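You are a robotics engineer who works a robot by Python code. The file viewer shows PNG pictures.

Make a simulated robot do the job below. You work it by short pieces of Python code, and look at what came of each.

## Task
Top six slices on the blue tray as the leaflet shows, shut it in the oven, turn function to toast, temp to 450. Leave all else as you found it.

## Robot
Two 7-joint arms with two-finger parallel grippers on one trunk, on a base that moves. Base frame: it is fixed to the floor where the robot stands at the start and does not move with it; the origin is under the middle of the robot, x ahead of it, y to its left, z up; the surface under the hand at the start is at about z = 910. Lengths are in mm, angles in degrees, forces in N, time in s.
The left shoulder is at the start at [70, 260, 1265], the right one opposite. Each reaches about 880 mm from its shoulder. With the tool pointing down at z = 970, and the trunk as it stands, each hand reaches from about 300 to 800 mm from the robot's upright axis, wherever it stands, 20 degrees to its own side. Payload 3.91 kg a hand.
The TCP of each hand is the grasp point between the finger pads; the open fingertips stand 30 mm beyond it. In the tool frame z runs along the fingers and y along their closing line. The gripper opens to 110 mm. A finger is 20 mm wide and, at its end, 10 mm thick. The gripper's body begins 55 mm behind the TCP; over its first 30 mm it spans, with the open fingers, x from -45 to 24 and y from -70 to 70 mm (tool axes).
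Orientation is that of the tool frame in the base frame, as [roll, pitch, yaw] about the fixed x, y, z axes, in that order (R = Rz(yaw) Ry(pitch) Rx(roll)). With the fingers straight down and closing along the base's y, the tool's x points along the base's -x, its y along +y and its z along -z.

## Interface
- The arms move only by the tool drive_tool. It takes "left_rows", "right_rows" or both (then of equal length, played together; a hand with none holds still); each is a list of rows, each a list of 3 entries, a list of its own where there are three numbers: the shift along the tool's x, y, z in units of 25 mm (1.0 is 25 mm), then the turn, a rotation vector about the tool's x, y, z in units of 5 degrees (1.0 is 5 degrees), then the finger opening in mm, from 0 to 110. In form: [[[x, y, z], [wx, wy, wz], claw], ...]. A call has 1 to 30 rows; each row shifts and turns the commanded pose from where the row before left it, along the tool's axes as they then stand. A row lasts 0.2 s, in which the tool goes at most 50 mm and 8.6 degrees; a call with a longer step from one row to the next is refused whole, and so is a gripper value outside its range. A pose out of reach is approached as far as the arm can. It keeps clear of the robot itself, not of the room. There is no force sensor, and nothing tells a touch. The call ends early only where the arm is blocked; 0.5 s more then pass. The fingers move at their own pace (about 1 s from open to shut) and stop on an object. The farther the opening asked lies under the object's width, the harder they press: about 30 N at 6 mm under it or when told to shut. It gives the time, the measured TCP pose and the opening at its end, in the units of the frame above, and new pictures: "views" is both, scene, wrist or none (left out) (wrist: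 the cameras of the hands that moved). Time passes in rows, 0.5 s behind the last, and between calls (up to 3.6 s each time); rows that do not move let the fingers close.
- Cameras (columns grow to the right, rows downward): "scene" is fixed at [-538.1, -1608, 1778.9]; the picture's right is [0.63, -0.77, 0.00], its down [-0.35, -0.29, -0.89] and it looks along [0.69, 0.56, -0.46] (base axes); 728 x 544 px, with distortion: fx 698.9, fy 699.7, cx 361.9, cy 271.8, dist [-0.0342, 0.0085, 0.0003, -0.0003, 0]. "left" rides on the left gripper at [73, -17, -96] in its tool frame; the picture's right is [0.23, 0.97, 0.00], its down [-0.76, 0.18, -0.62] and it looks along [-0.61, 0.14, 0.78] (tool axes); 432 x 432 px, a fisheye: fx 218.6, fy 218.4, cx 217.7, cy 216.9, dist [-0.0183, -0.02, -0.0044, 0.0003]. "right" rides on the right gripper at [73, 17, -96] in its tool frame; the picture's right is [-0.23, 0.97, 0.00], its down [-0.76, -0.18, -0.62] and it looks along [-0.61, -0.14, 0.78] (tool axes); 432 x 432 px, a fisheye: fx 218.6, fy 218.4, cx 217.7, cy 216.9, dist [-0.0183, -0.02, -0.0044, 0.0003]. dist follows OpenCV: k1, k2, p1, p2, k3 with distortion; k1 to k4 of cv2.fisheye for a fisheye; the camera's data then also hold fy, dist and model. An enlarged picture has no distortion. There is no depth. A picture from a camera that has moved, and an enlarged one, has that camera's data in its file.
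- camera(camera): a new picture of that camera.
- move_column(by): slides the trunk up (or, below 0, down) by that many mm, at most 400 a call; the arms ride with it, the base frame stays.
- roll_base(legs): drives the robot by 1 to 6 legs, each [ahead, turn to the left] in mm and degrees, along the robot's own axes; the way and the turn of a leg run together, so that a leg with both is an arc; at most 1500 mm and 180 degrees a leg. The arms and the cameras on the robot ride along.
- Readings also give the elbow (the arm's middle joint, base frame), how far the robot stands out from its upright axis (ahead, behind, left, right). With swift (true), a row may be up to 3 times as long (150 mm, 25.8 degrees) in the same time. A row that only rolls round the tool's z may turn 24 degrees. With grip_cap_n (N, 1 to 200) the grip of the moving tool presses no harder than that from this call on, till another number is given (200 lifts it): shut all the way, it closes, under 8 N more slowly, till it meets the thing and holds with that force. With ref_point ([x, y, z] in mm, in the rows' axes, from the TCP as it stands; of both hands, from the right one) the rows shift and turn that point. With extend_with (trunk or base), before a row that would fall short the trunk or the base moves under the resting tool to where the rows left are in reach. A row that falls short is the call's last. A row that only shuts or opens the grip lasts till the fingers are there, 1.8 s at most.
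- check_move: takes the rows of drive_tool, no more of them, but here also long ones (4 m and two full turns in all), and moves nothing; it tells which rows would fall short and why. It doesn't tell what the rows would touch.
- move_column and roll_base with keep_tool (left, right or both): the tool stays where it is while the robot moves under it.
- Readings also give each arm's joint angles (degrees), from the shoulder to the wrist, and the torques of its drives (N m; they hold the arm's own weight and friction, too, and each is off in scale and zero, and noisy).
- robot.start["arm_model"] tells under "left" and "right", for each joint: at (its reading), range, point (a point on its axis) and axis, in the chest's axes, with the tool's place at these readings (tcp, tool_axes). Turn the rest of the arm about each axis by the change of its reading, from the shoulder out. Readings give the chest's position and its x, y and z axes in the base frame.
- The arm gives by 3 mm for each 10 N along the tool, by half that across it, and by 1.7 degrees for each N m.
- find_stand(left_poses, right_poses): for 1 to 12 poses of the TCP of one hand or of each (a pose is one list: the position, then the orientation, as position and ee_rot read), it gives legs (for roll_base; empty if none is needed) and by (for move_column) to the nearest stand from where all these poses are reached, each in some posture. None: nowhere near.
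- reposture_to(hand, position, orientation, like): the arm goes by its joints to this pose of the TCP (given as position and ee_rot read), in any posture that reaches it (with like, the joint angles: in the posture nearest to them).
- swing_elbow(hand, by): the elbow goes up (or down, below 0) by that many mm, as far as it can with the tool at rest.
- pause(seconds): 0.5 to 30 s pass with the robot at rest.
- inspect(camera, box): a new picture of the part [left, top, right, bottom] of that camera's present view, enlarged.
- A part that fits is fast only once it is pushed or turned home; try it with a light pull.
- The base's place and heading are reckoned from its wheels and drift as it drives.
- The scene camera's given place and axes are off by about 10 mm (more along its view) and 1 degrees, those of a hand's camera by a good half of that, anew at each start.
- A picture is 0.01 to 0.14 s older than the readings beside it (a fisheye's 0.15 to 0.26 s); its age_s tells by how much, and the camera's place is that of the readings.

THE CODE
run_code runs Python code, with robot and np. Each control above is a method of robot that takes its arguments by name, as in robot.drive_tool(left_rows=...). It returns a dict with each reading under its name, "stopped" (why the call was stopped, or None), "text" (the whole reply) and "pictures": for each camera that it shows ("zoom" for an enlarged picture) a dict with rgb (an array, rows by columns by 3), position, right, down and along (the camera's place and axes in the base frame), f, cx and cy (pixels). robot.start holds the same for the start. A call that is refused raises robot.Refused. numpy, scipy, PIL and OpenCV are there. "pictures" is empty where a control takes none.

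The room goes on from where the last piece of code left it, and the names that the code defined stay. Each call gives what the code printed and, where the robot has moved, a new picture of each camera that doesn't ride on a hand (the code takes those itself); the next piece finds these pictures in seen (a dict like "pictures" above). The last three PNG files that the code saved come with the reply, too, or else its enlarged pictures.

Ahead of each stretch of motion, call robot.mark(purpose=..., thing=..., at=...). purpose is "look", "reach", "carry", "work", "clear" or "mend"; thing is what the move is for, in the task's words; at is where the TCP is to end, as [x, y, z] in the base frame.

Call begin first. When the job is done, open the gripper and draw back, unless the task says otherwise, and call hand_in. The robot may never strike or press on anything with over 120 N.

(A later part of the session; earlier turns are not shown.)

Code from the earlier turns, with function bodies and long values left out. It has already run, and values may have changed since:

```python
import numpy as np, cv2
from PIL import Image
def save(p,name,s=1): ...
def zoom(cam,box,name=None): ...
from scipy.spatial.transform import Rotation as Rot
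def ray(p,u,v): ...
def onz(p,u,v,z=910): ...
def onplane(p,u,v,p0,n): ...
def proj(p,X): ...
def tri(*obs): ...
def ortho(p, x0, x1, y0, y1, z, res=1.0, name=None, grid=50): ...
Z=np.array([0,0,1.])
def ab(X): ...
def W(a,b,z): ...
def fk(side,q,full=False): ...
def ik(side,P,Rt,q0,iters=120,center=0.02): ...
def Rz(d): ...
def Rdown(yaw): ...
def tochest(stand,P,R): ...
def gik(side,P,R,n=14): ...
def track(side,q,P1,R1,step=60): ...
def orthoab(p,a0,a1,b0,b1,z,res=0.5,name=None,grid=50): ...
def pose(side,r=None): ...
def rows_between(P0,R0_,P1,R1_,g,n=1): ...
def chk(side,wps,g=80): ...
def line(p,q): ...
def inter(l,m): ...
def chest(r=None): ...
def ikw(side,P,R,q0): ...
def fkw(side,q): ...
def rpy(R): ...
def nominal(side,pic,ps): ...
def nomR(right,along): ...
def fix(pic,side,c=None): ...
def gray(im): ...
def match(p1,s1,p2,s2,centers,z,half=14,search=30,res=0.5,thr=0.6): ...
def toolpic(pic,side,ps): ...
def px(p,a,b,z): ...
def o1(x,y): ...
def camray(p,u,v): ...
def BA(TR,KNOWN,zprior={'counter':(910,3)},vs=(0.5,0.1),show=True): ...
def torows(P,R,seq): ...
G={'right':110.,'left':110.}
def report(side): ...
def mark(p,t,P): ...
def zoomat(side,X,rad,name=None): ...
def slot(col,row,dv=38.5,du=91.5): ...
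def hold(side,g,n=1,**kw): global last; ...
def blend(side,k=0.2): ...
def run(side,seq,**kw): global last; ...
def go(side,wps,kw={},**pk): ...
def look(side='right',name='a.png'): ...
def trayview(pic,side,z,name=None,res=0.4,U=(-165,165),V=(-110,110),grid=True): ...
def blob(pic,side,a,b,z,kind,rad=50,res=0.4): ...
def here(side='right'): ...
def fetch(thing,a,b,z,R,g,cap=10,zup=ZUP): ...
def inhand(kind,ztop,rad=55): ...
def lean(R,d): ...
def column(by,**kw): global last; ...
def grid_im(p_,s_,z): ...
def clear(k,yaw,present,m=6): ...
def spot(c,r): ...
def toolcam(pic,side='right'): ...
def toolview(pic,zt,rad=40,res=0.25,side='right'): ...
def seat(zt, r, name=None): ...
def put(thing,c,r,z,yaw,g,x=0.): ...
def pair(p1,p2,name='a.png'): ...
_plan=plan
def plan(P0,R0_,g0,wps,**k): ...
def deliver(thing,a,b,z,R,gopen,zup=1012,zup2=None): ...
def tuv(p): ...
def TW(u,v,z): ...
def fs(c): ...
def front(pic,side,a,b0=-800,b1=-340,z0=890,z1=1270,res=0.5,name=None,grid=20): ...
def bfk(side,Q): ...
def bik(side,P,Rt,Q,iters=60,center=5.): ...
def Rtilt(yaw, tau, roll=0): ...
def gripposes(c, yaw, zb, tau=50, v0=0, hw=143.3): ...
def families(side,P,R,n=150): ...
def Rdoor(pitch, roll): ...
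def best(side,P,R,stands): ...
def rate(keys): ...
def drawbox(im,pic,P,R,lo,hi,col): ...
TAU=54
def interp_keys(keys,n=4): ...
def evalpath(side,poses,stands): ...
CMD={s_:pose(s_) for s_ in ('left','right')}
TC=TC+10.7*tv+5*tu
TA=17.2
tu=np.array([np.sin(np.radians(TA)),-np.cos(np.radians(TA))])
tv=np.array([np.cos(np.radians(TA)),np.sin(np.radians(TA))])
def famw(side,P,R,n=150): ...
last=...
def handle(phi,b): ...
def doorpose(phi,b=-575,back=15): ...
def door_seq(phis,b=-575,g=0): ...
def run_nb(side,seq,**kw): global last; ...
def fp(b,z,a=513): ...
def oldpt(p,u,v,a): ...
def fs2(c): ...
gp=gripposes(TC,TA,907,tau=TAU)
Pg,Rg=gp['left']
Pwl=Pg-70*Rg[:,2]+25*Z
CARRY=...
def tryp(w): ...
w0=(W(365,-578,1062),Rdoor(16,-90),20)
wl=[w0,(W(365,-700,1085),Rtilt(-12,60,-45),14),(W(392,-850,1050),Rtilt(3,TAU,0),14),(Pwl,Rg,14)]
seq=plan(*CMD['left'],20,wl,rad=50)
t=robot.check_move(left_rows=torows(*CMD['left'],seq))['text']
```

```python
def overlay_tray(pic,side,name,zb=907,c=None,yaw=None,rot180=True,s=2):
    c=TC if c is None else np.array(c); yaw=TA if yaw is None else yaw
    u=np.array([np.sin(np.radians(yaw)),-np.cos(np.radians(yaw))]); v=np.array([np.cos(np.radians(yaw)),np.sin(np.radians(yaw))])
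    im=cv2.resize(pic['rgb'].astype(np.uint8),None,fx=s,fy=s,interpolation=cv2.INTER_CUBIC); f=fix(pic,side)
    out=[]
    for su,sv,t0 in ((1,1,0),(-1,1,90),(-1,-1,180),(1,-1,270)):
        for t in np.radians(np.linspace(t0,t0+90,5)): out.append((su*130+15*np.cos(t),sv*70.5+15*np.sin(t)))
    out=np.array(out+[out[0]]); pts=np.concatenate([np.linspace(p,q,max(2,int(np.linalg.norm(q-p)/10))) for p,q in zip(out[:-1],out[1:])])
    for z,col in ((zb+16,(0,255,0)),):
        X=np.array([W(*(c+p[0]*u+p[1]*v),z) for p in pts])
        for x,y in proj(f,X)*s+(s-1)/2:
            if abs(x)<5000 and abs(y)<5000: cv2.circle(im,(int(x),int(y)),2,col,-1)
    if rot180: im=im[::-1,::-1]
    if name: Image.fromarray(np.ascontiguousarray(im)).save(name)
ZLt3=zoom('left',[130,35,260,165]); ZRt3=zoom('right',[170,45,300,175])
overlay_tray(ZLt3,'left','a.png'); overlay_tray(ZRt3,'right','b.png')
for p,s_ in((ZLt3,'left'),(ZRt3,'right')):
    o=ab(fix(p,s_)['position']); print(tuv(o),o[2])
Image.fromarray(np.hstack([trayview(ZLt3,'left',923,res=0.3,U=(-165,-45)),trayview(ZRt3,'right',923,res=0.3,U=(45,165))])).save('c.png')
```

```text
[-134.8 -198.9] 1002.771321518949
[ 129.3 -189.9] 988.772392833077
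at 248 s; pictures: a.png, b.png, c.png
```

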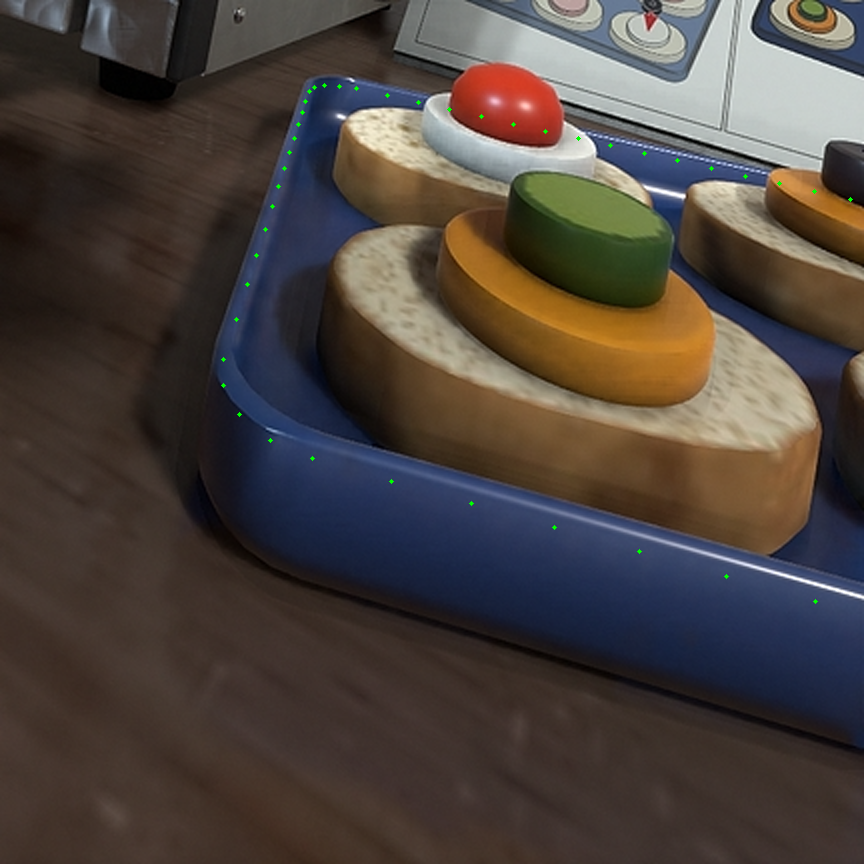

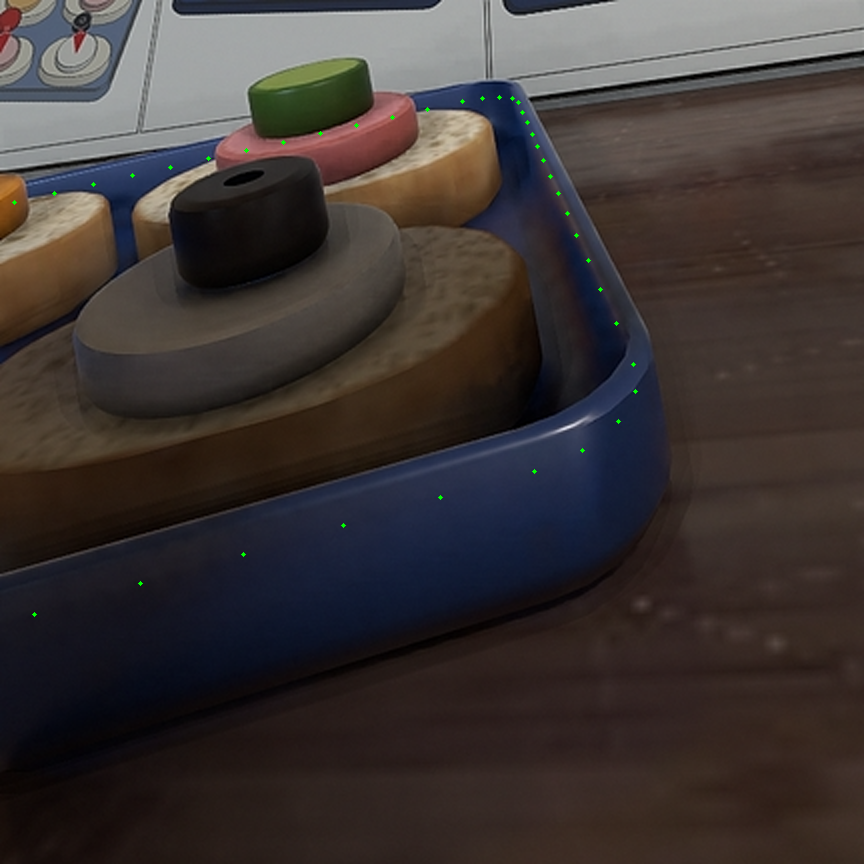

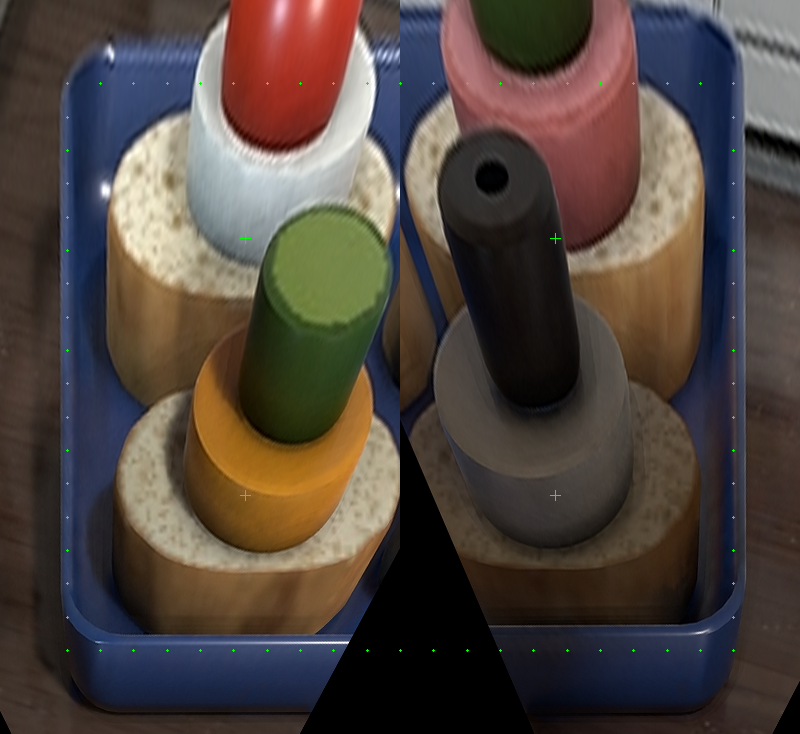

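```python
TC=TC-3.5*tv+0.35*tu; ZB=908.5
def GP(c,yaw,zb): return gripposes(c,yaw,zb,tau=TAU,v0=1.5,hw=145.0)
def run2(seqL,seqR,**kw):
    global last
    assert len(seqL)==len(seqR)<=30
    last=robot.drive_tool(left_rows=torows(*CMD['left'],seqL),right_rows=torows(*CMD['right'],seqR),**kw)
    for s_,sq in (('left',seqL),('right',seqR)):
        CMD[s_]=sq[-1][:2]; G[s_]=sq[-1][2]; report(s_)
        print('   dev',ab(pose(s_)[0]-sq[-1][0]),'rot',np.degrees(Rot.from_matrix(sq[-1][1].T@pose(s_)[1]).as_rotvec()),'torq',last[s_+'_joint torques'])
    if last['stopped']: print(last['text'])
    return not last['stopped']
gp=GP(TC,TA,ZB); sq={}
for s_ in gp:
    Pg,Rg=gp[s_]; P0,R0_=CMD[s_]; Pm=Pg-30*Rg[:,2]+6*Z
    ts=np.array([.08,.25,.45,.63,.78,.89,.96,1.])
    sq[s_]=[((1-t)**2*P0+2*t*(1-t)*Pm+t*t*Pg,Rg,14) for t in ts]
mark('reach','blue tray',gp['right'][0])
ok=run2(sq['left'],sq['right'])
za=zoom('left',[160,110,270,220]); zb_=zoom('right',[170,130,280,240])
Image.fromarray(np.hstack([za['rgb'][::-1,::-1],zb_['rgb'][::-1,::-1]]).astype(np.uint8)).resize((1296,648),Image.LANCZOS).save('a.png')
zoom('scene',[310,370,540,510],'b.png');
```

```text
left t 250.1 ab [ 466.3 -829.3  941.3] yaw 17.2 tz [ 0.8  0.2 -0.6] grip 13.9 q [ 51.  -7. -90.  53.   8. -71.  91.] stop None
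   dev [-0.   0.9  0.6] rot [ 0.1 -0.1  0. ] torq [19.83, -7.73, 5.31, 4.44, 1.11, -0.01, -0.05]
right t 250.1 ab [  552.4 -1108.4   942.1] yaw 17.2 tz [ 0.8  0.2 -0.6] grip 13.8 q [  61.   38. -100.   66.    0.  -17.   90.] stop None
   dev [ 0.4 -1.2  1.4] rot [-0. -0. -0.] torq [21.59, 4.39, 6.8, 0.95, 1.48, -0.08, 0.06]
at 250 s; pictures: scene, a.png, b.png
```

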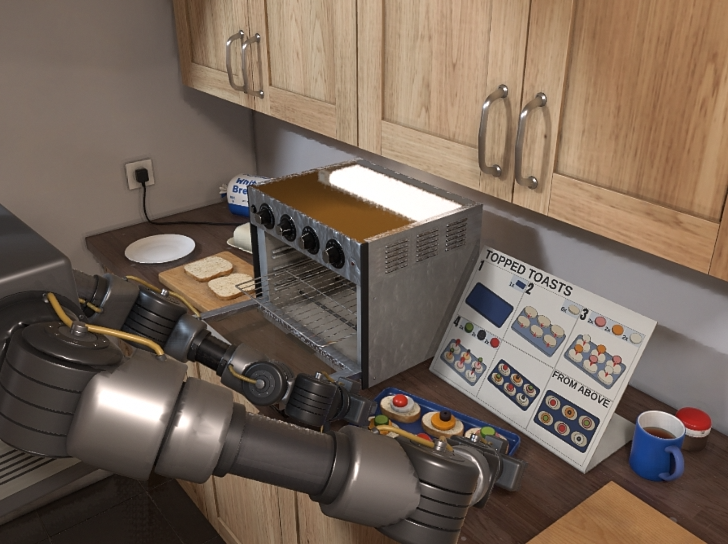

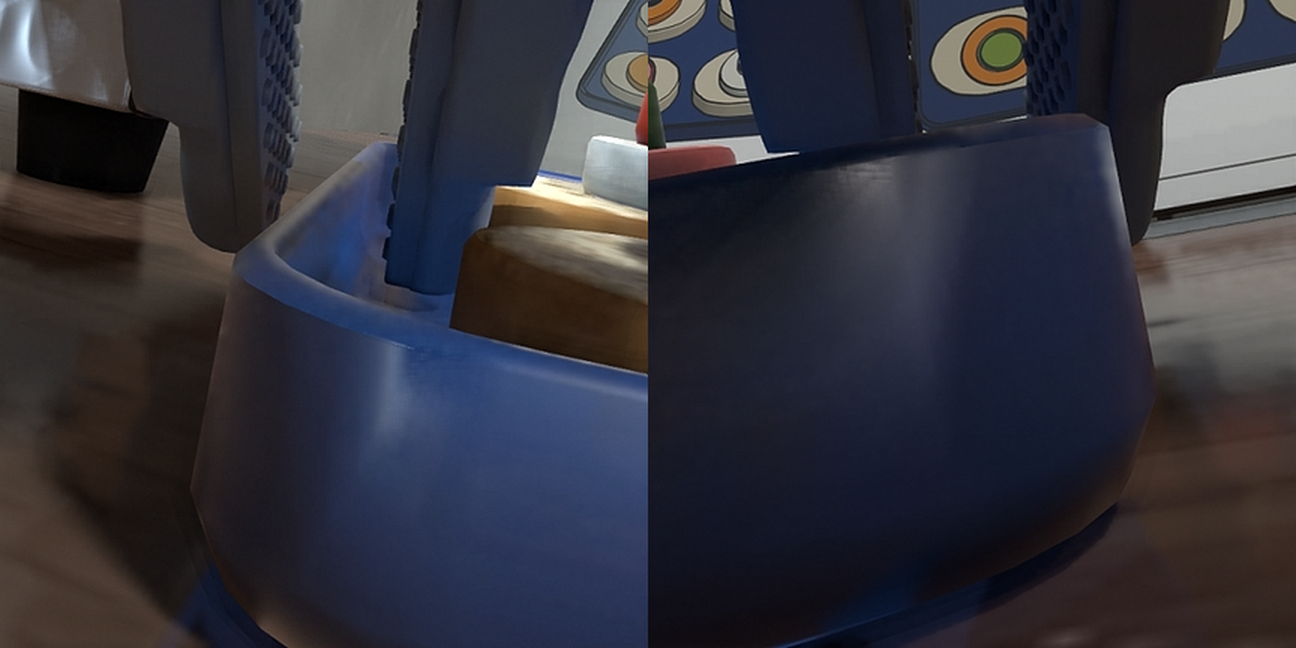

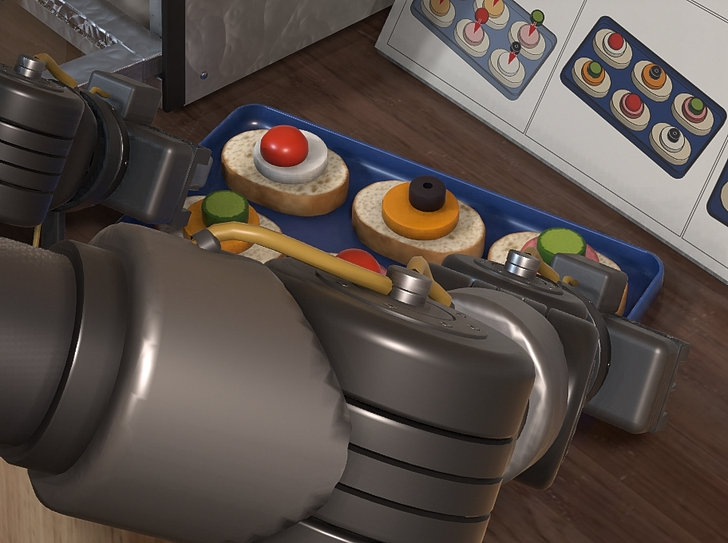

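```python
zero=[[0,0,0],[0,0,0],0.]
last=robot.drive_tool(left_rows=[zero],right_rows=[zero],grip_cap_n=45); G['left']=G['right']=0
for s_ in('left','right'): report(s_); print(ab(pose(s_)[0]-CMD[s_][0]),last[s_+'_joint torques'])
def handpair(name='a.png'):
    za=zoom('left',[160,110,270,220]); zb_=zoom('right',[170,130,280,240])
    Image.fromarray(np.hstack([za['rgb'][::-1,::-1],zb_['rgb'][::-1,::-1]]).astype(np.uint8)).resize((1296,648),Image.LANCZOS).save(name)
handpair('a.png')
if min(last['left_grip_width'],last['right_grip_width'])>1 and max(last['left_grip_width'],last['right_grip_width'])<7:
    mark('carry','blue tray',GP((519,-575),0,1043)['right'][0])
    ks=[GP(TC,TA,ZB+d) for d in (2,6,12,18,23,25)]
    ok=run2([(*k['left'],0) for k in ks],[(*k['right'],0) for k in ks])
    handpair('b.png'); zoom('scene',[310,350,540,510],'c.png')
```

```text
left t 250.6 ab [ 467.6 -832.   942.4] yaw 17.5 tz [ 0.8  0.2 -0.6] grip 2.5 q [ 51.  -7. -90.  53.   8. -71.  91.] stop None
[ 1.3 -1.8  1.7] [19.58, -4.98, 5.14, 3.42, 1.11, -0.76, -0.07]
right t 250.6 ab [  551.  -1107.6   941.9] yaw 17.1 tz [ 0.8  0.2 -0.6] grip 2.4 q [  60.   38. -100.   66.    0.  -17.   90.] stop None
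[-1.  -0.3  1.2] [21.39, 6.77, 6.6, -1.46, 1.53, -0.71, 0.0]
left t 252.1 ab [ 468.2 -831.8  966. ] yaw 17.1 tz [ 0.8  0.2 -0.6] grip 2.7 q [ 52.  -6. -88.  58.   7. -75.  90.] stop None
   dev [ 1.9 -1.5  0.3] rot [-0.1 -0.   0.1] torq [21.88, -4.88, 6.18, 4.9, 1.33, -0.67, -0.02]
right t 252.1 ab [  552.8 -1105.6   963.4] yaw 17.0 tz [ 0.8  0.2 -0.6] grip 2.7 q [  64.   40. -101.   70.   -2.  -19.   92.] stop None
   dev [ 0.8  1.7 -2.3] rot [-0.3  0.1  0.1] torq [23.85, 6.46, 8.54, -1.84, 1.93, -0.76, -0.01]
at 252 s; pictures: scene, a.png, b.png, c.png
```

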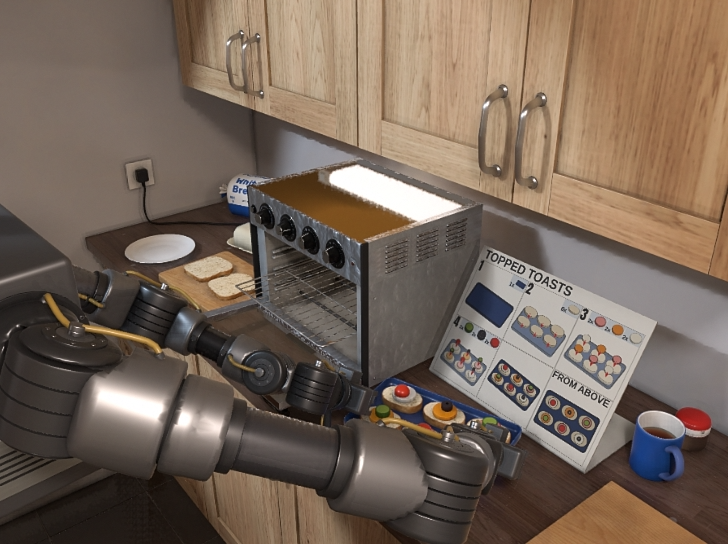

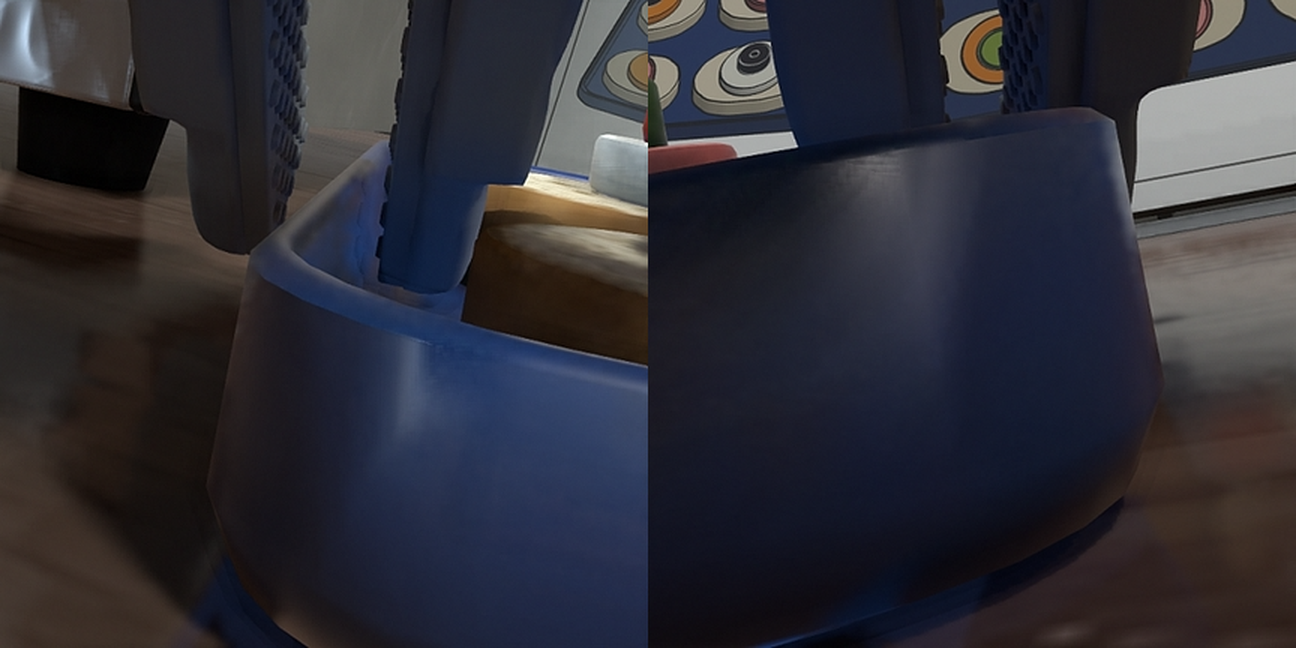

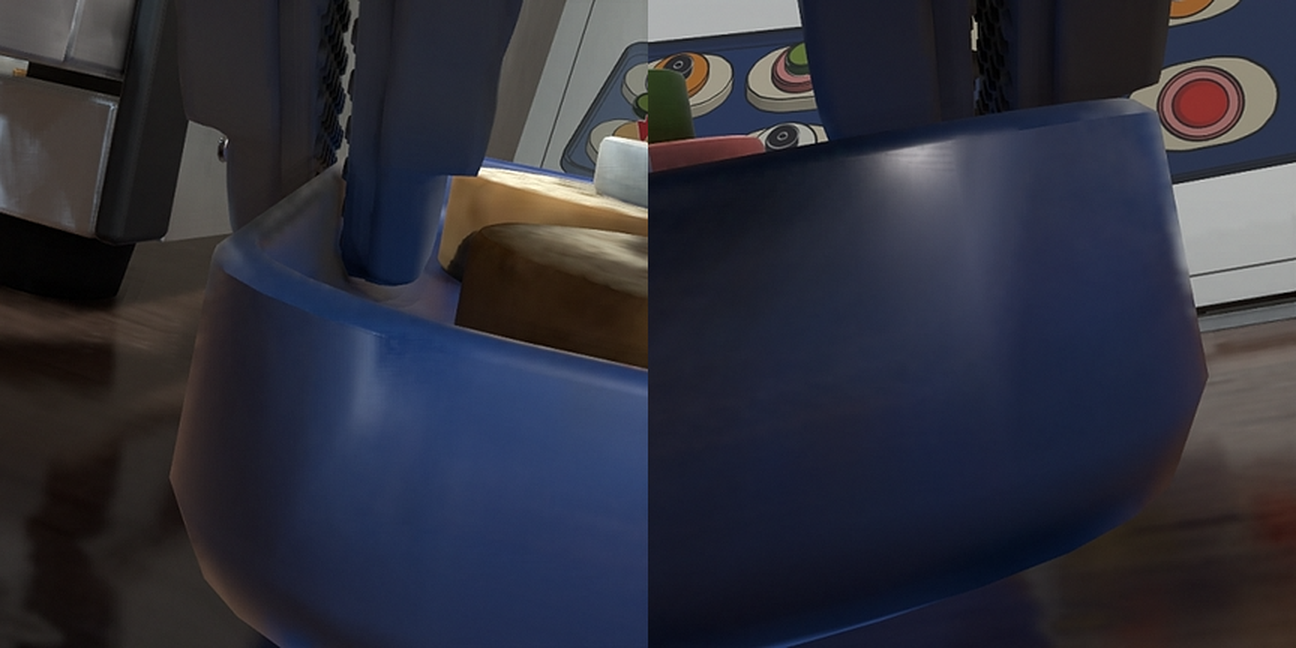

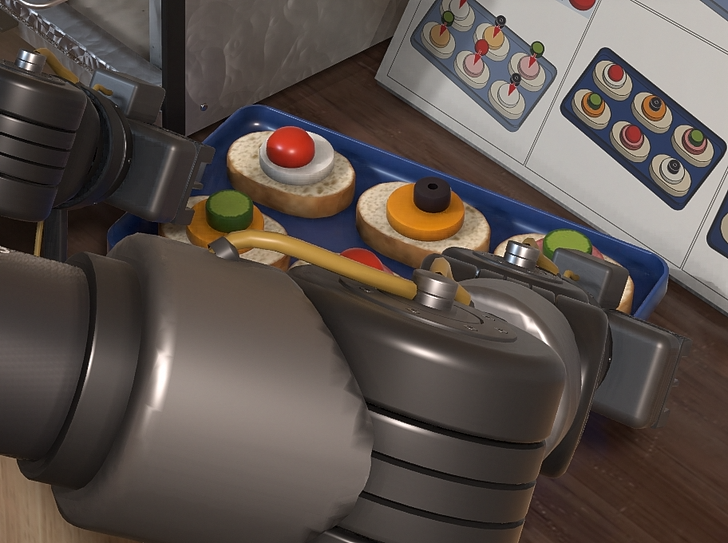

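```python
def GP(c,yaw,zb,hw=143.8): return gripposes(c,yaw,zb,tau=TAU,v0=1.5,hw=hw)
def trayseq(k0,keys,g=0,**pk):
    sq=_plan(W(*k0[0],k0[2]),Rz(k0[1]),0,[(W(*k[0],k[2]),Rz(k[1]),0) for k in keys],**pk); L=[];Rr=[];K=[]
    for P,R,_ in sq:
        c=ab(P); yaw=np.degrees(np.arctan2(R[1,0],R[0,0])); gp=GP(c[:2],yaw,c[2]); L.append((*gp['left'],g)); Rr.append((*gp['right'],g)); K.append((c,yaw))
    return L,Rr,K
K0=(TC,TA,ZB+25)
keys=[((440,-985),14,1064),((403,-810),4,1066),((403,-575),0,1064)]
L_,R_,K_=trayseq(K0,keys,vmax=27,acc=6,rad=50,vend=3); print(len(L_))
for c,yaw in K_:
    u=np.array([np.sin(np.radians(yaw)),-np.cos(np.radians(yaw))]); v=np.array([np.cos(np.radians(yaw)),np.sin(np.radians(yaw))])
    d=np.array([513,-780])-c[:2]; du=max(abs(d@u)-157,0); dv=max(abs(d@v)-86,0)
    print(c.round(),round(yaw,1),'corner gap',round(np.hypot(du,dv)),'left end b',round((c[:2]-157*u+86*v)[1]))
t=robot.check_move(left_rows=torows(*CMD['left'],L_),right_rows=torows(*CMD['right'],R_))['text']; print(t)
```

```text
26
[ 522. -965.  938.] 17.1 corner gap 22 left end b -789
[ 516. -966.  948.] 16.8 corner gap 22 left end b -791
[ 506. -968.  962.] 16.5 corner gap 22 left end b -794
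[ 494. -972.  982.] 16.0 corner gap 22 left end b -797
[ 479. -975. 1004.] 15.5 corner gap 22 left end b -801
[ 465. -979. 1026.] 14.9 corner gap 25 left end b -805
[ 450. -976. 1047.] 14.3 corner gap 29 left end b -803
[ 437. -959. 1061.] 12.8 corner gap 28 left end b -787
[ 429. -934. 1065.] 11.1 corner gap 26 left end b -763
[ 424. -908. 1065.] 9.6 corner gap 23 left end b -739
[ 418. -882. 1065.] 8.1 corner gap 22 left end b -714
[ 413. -856. 1065.] 6.6 corner gap 22 left end b -690
[ 408. -830. 1066.] 5.1 corner gap 23 left end b -666
[ 405. -804. 1066.] 3.9 corner gap 23 left end b -641
[ 403. -777. 1066.] 3.4 corner gap 23 left end b -615
[ 403. -751. 1065.] 3.0 corner gap 22 left end b -589
[ 403. -724. 1065.] 2.5 corner gap 21 left end b -564
[ 403. -698. 1065.] 2.1 corner gap 21 left end b -538
[ 403. -671. 1065.] 1.6 corner gap 21 left end b -512
[ 403. -647. 1065.] 1.2 corner gap 21 left end b -488
[ 403. -626. 1064.] 0.9 corner gap 22 left end b -468
[ 403. -609. 1064.] 0.6 corner gap 27 left end b -451
[ 403. -595. 1064.] 0.3 corner gap 36 left end b -438
[ 403. -585. 1064.] 0.2 corner gap 45 left end b -428
[ 403. -578. 1064.] 0.1 corner gap 51 left end b -421
[ 403. -575. 1064.] 0.0 corner gap 54 left end b -418
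every row is in reach
at 252 s; pictures: scene
```

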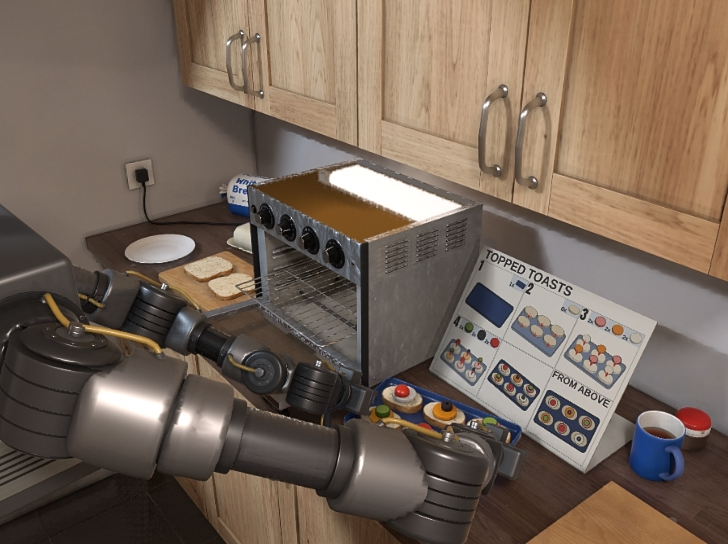

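```python
ok=run2(L_,R_)
KN=((403,-575),0,1064)
LA=look('left',None); RA=look('right',None)
Image.fromarray(np.hstack([LA['rgb'][::-1,::-1],RA['rgb'][::-1,::-1]]).astype(np.uint8)).resize((1296,648),Image.LANCZOS).save('a.png')
handpair('b.png'); zoom('scene',[170,170,390,370],'c.png');
```

```text
left t 259.8 ab [ 388.1 -430.9 1094.6] yaw 0.3 tz [ 0.8 -0.  -0.6] grip 2.7 q [ 18.  31.   3. 110. -59. -55.  69.] stop None
   dev [ 2.   0.3 -1.6] rot [ 0.2 -0.  -0.2] torq [15.37, 11.75, 6.69, 8.77, 1.69, -0.04, 0.11]
right t 259.8 ab [ 387.2 -718.9 1095. ] yaw -0.0 tz [ 0.8  0.  -0.6] grip 2.7 q [ 54.  -3. -74.  88. -24. -95. 100.] stop None
   dev [ 1.1 -0.1 -1.2] rot [-0.   0.3  0. ] torq [20.33, -5.19, 7.04, 4.93, 0.72, -0.61, 0.03]
at 260 s; pictures: scene, a.png, b.png, c.png
```

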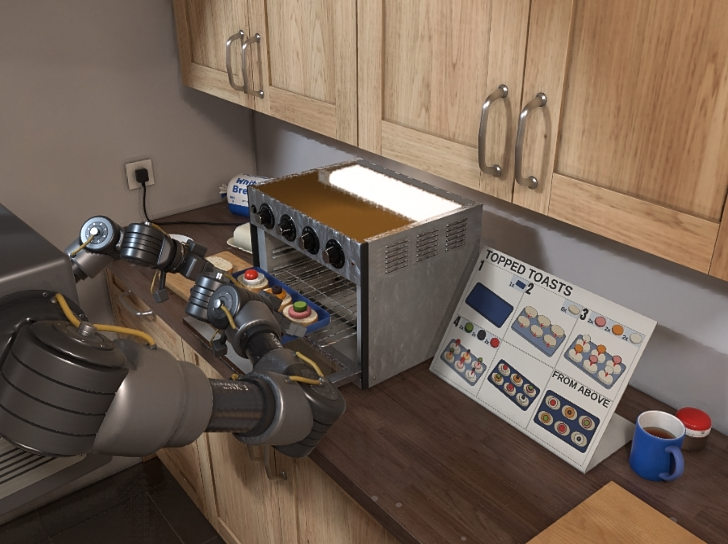

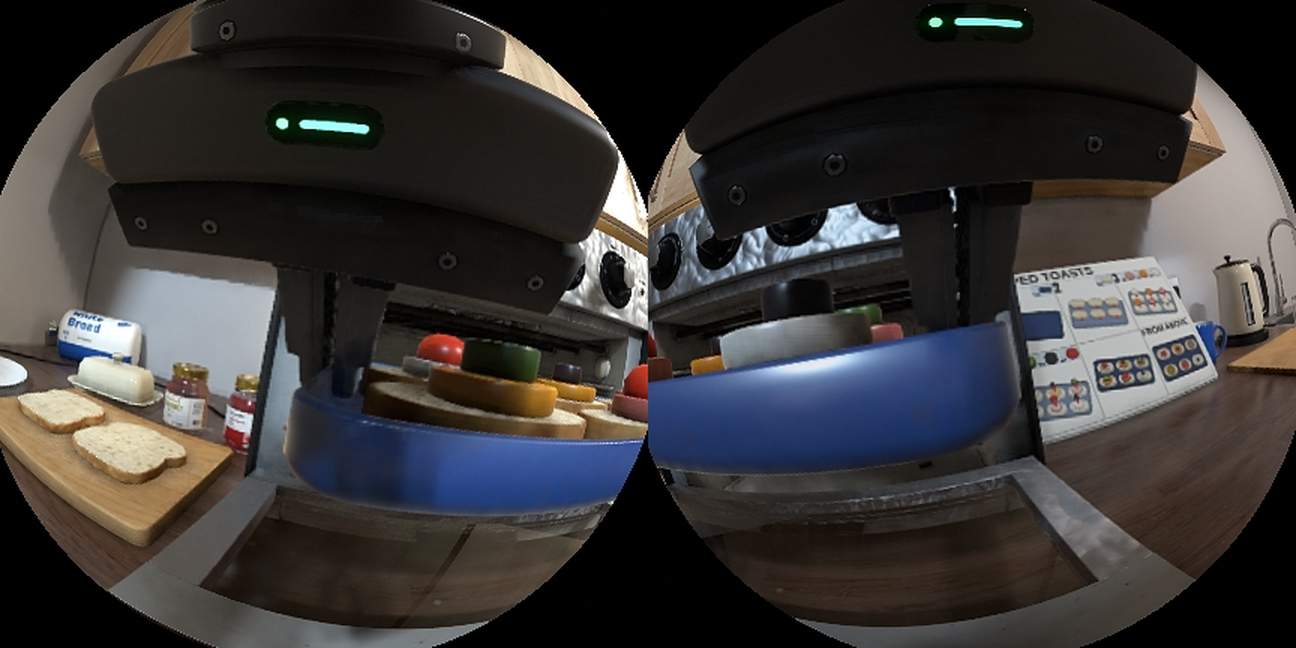

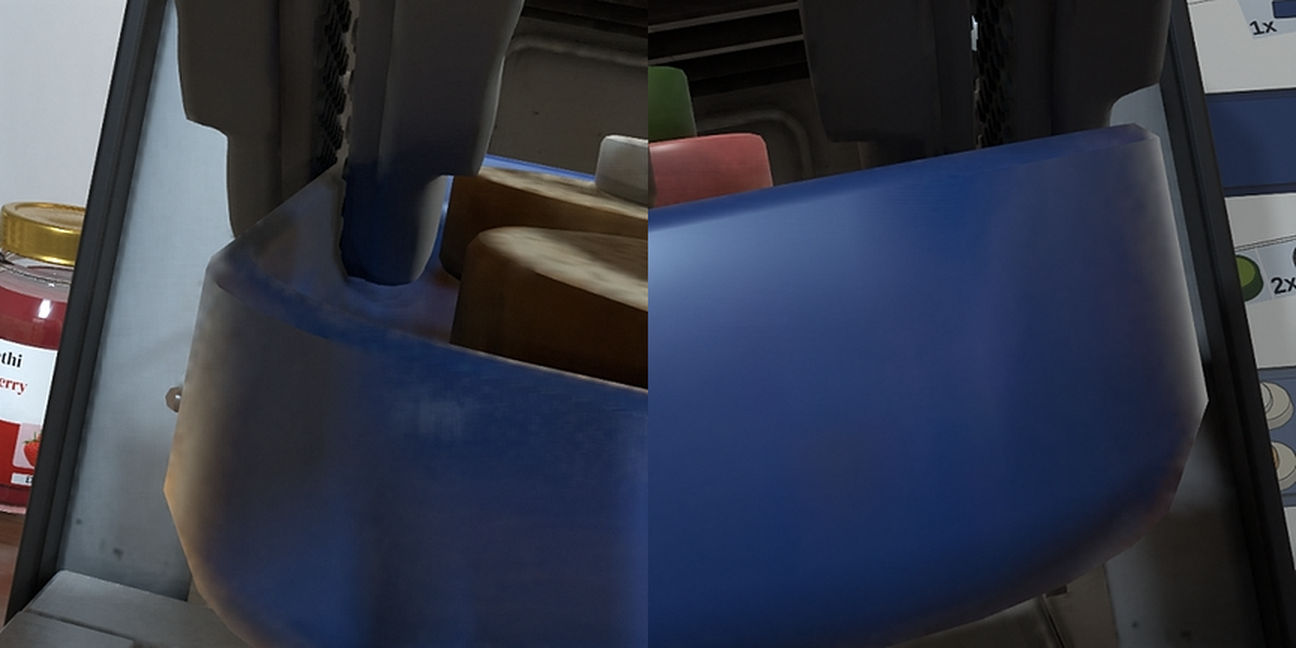

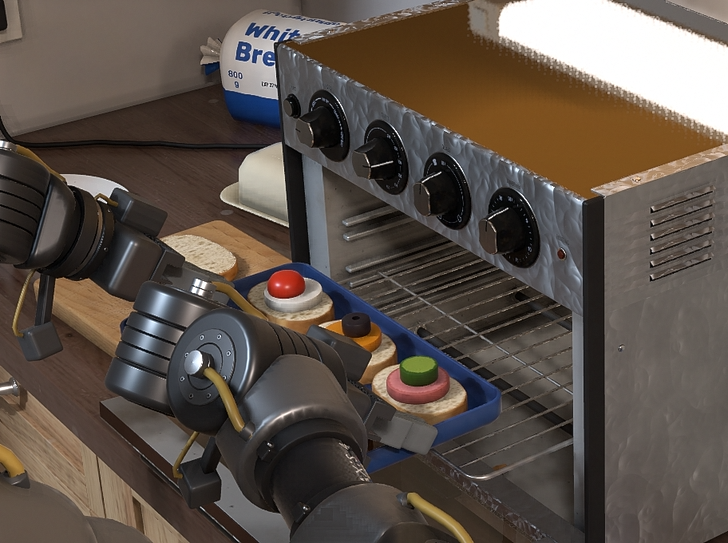

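```python
zl_=zoom('left',[200,90,300,220]); zr_=zoom('right',[150,110,250,240])
front(zl_,'left',520,b0=-500,b1=-330,z0=940,z1=1170,res=0.3,name='a.png',grid=10)
front(zr_,'right',520,b0=-820,b1=-650,z0=940,z1=1170,res=0.3,name='b.png',grid=10)
zs_=zoom('scene',[215,245,345,350]); orthoab(fix(zs_,'scene'),330,560,-790,-380,1064+18,0.5,'c.png',20);
print(ab(fix(zl_,'left')['position']),ab(fix(zr_,'right')['position']))
```

```text
[ 263.7 -439.9 1093.1] [ 272.7 -703.8 1079.8]
at 260 s; pictures: a.png, b.png, c.png
```

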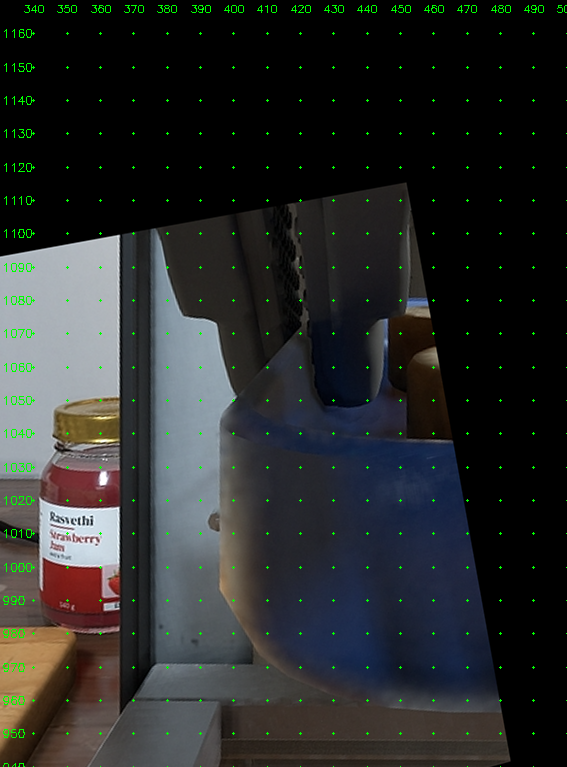

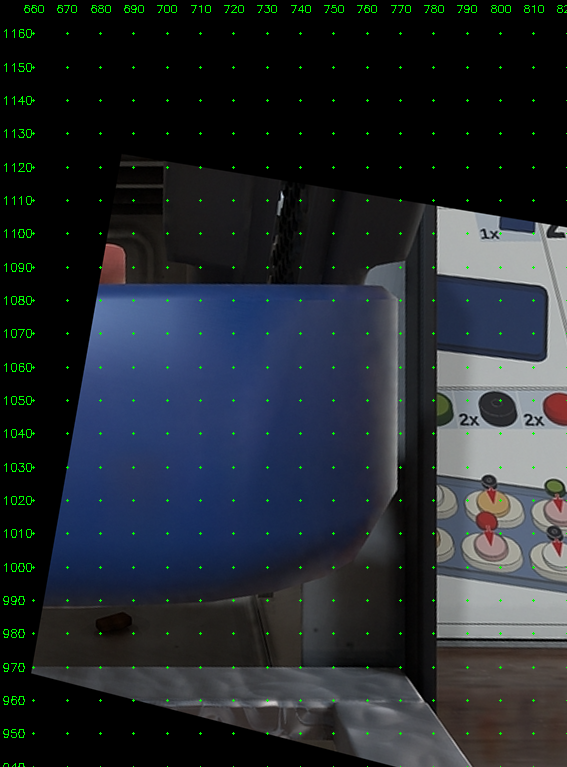

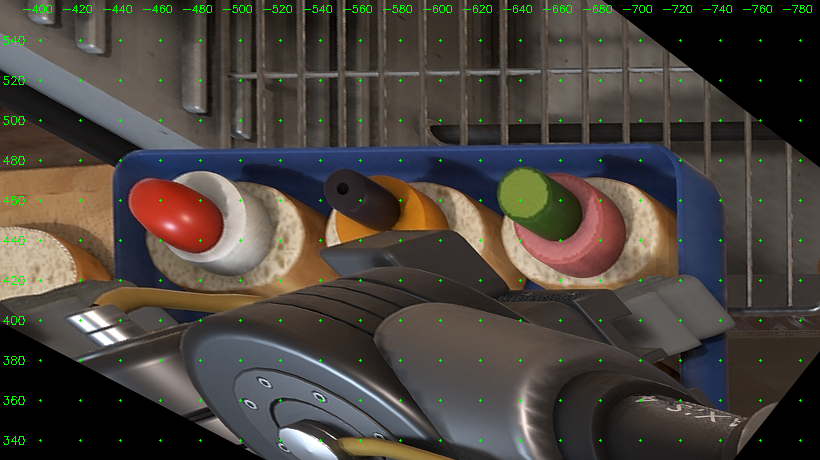

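```python
keys=[((523,-573.5),0,1056),((523,-573.5),0,1042)]
L_,R_,K_=trayseq(KN,keys,vmax=22,acc=6,rad=12,vend=2); print(len(L_),[k[0].round() for k in K_[-6:]])
t=robot.check_move(left_rows=torows(*CMD['left'],L_),right_rows=torows(*CMD['right'],R_))['text']; print(t)
if 'every' in t:
    mark('carry','blue tray',R_[-1][0])
    ok=run2(L_,R_)
    handpair('b.png'); zoom('scene',[190,170,390,370],'c.png')
    LA=look('left',None); RA=look('right',None)
    Image.fromarray(np.hstack([LA['rgb'][::-1,::-1],RA['rgb'][::-1,::-1]]).astype(np.uint8)).resize((1296,648),Image.LANCZOS).save('a.png')
```

```text
11 [array([ 490., -574., 1058.]), array([ 505., -574., 1057.]), array([ 517., -574., 1056.]), array([ 523., -574., 1050.]), array([ 523., -574., 1045.]), array([ 523., -574., 1042.])]
every row is in reach
left t 262.5 ab [ 507.1 -430.2 1073.7] yaw 0.1 tz [ 0.8 -0.  -0.6] grip 2.7 q [ 33.  26.  -9.  83. -37. -49.  47.] stop None
   dev [ 1.  -0.5 -0.5] rot [ 0.   0.1 -0.1] torq [20.24, 9.53, 6.08, 11.06, 1.81, 0.51, -0.08]
right t 262.5 ab [ 505.7 -717.5 1074. ] yaw 0.0 tz [ 0.8  0.  -0.6] grip 2.7 q [ 63.  -7. -77.  60. -21. -70.  99.] stop None
   dev [-0.4 -0.2 -0.2] rot [-0.2  0.5  0. ] torq [24.14, -2.93, 6.91, 2.96, 0.87, -0.73, -0.15]
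at 262 s; pictures: scene, b.png, c.png, a.png
```

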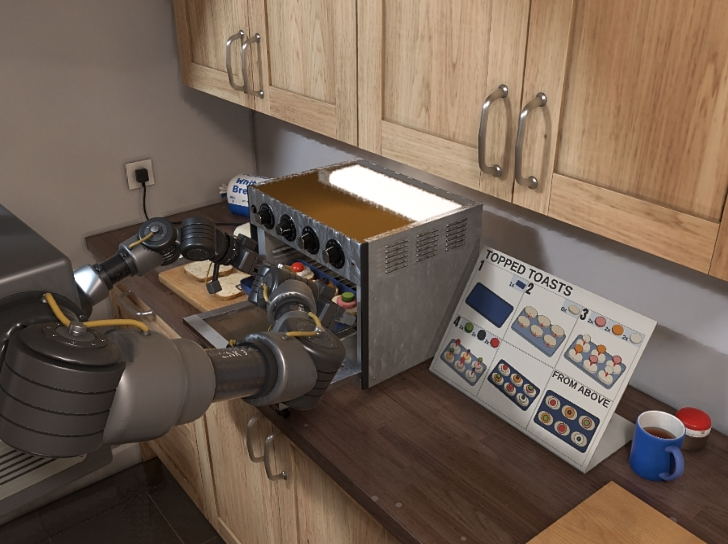

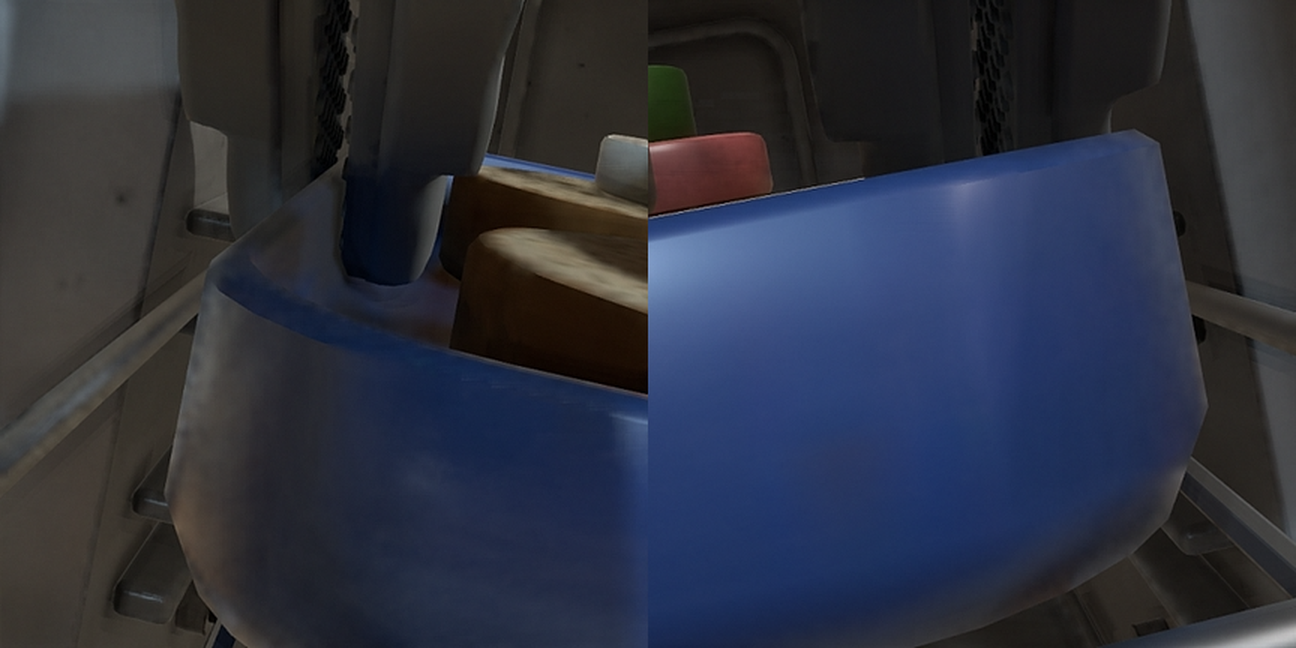

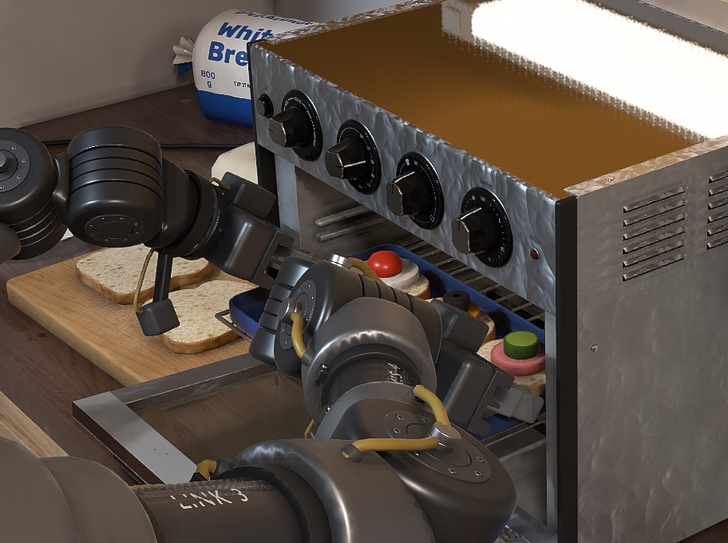

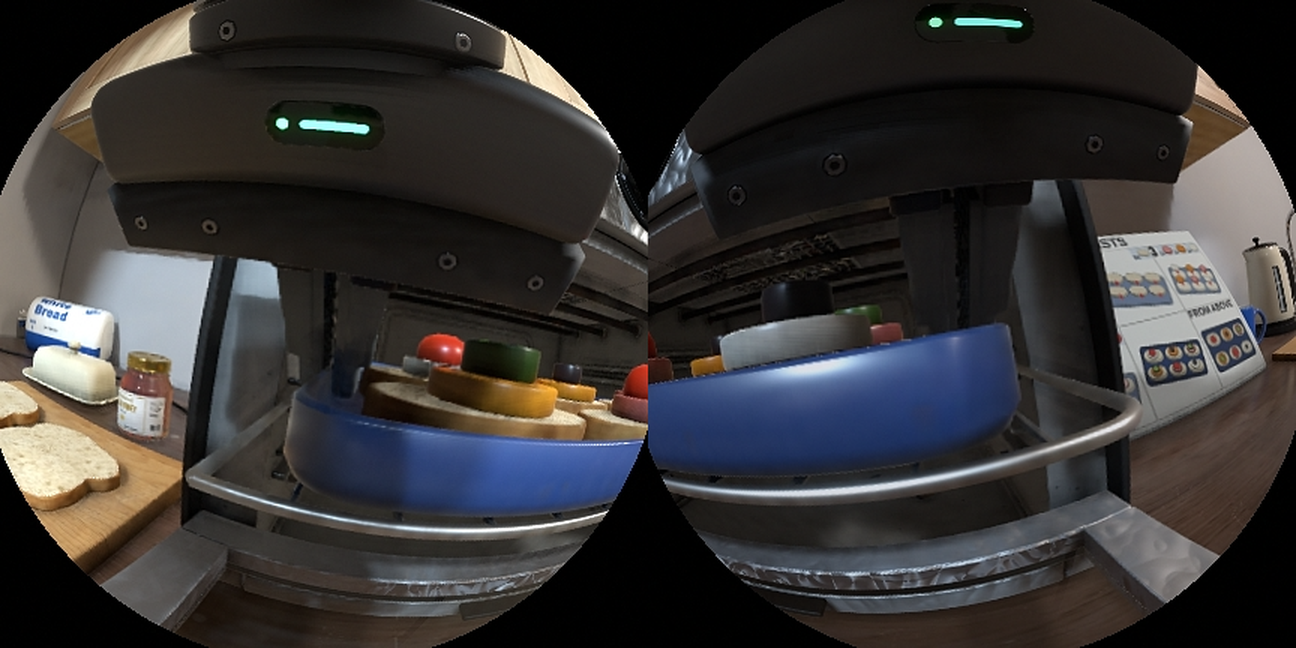

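```python
ks=[GP((523,-573.5),0,z) for z in (1041.2,1040.5)]
ok=run2([(*k['left'],0) for k in ks],[(*k['right'],0) for k in ks])
mark('clear','blue tray',W(380,-1080,1070))
row=[[0,0,0],[0,0,0],9.5]
last=robot.drive_tool(left_rows=[row],right_rows=[row]); G['left']=G['right']=9.5; report('left'); report('right')
handpair('b.png')
LA=look('left',None); RA=look('right',None)
Image.fromarray(np.hstack([LA['rgb'][::-1,::-1],RA['rgb'][::-1,::-1]]).astype(np.uint8)).resize((1296,648),Image.LANCZOS).save('a.png')
Rp=Rdoor(14,-90)
def pushpose(a_front): # closed tips; the upper finger's end meets the bar
    return W(a_front,-574,1041)-30*Rp[:,2]-5*np.sign(Rp[2,1])*Rp[:,1]
print(ab(pushpose(433)),ab(Rp[:,1]))
Pl,Rl=CMD['left']; Pr_,Rr_=CMD['right']
wl=[(Pl-60*Rl[:,2]+8*Z,Rl,9.5),(W(385,-500,1110),Rtilt(0,64,-45),0),(W(372,-574,1062),Rp,0),(pushpose(420),Rp,0)]
wr=[(Pr_-60*Rr_[:,2]+8*Z,Rr_,9.5),(W(395,-830,1135),Rtilt(5,TAU),9.5),(W(400,-1090,1070),Rtilt(12,TAU),9.5)]
sl=plan(Pl,Rl,9.5,wl,rad=35,vmax=32); sr=plan(Pr_,Rr_,9.5,wr,rad=50); print(len(sl),len(sr))
n=max(len(sl),len(sr)); sl+=[sl[-1]]*(n-len(sl)); sr+=[sr[-1]]*(n-len(sr))
print(robot.check_move(left_rows=torows(Pl,Rl,sl+[(pushpose(538),Rp,0)]),right_rows=torows(Pr_,Rr_,sr+[sr[-1]]))['text'])
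```

```text
left t 263.3 ab [ 507.4 -429.9 1073.1] yaw 0.3 tz [ 0.8 -0.  -0.6] grip 2.7 q [ 33.  26.  -9.  83. -37. -48.  46.] stop None
   dev [ 1.3 -0.2  0.4] rot [ 0.1 -0.2 -0.2] torq [20.76, 9.62, 6.25, 9.63, 1.21, 0.04, 0.03]
right t 263.3 ab [ 505.3 -717.4 1073.8] yaw -0.1 tz [ 0.8  0.  -0.6] grip 2.7 q [ 63.  -7. -78.  60. -21. -70.  99.] stop None
   dev [-0.8 -0.1  1.1] rot [-0.1  0.2  0.1] torq [21.98, -2.45, 4.79, 2.62, 0.9, -0.49, 0.03]
left t 264.3 ab [ 507.3 -429.4 1073. ] yaw 0.3 tz [ 0.8 -0.  -0.6] grip 8.8 q [ 33.  26.  -9.  83. -37. -48.  46.] stop None
right t 264.3 ab [ 505.6 -718.2 1072. ] yaw 0.0 tz [ 0.8  0.  -0.6] grip 8.9 q [ 63.  -7. -78.  60. -21. -70.  99.] stop None
[ 402.7 -574.  1043.4] [-0.2  0.  -1. ]
18 14
every row is in reach
at 264 s; pictures: scene, b.png, a.png
```

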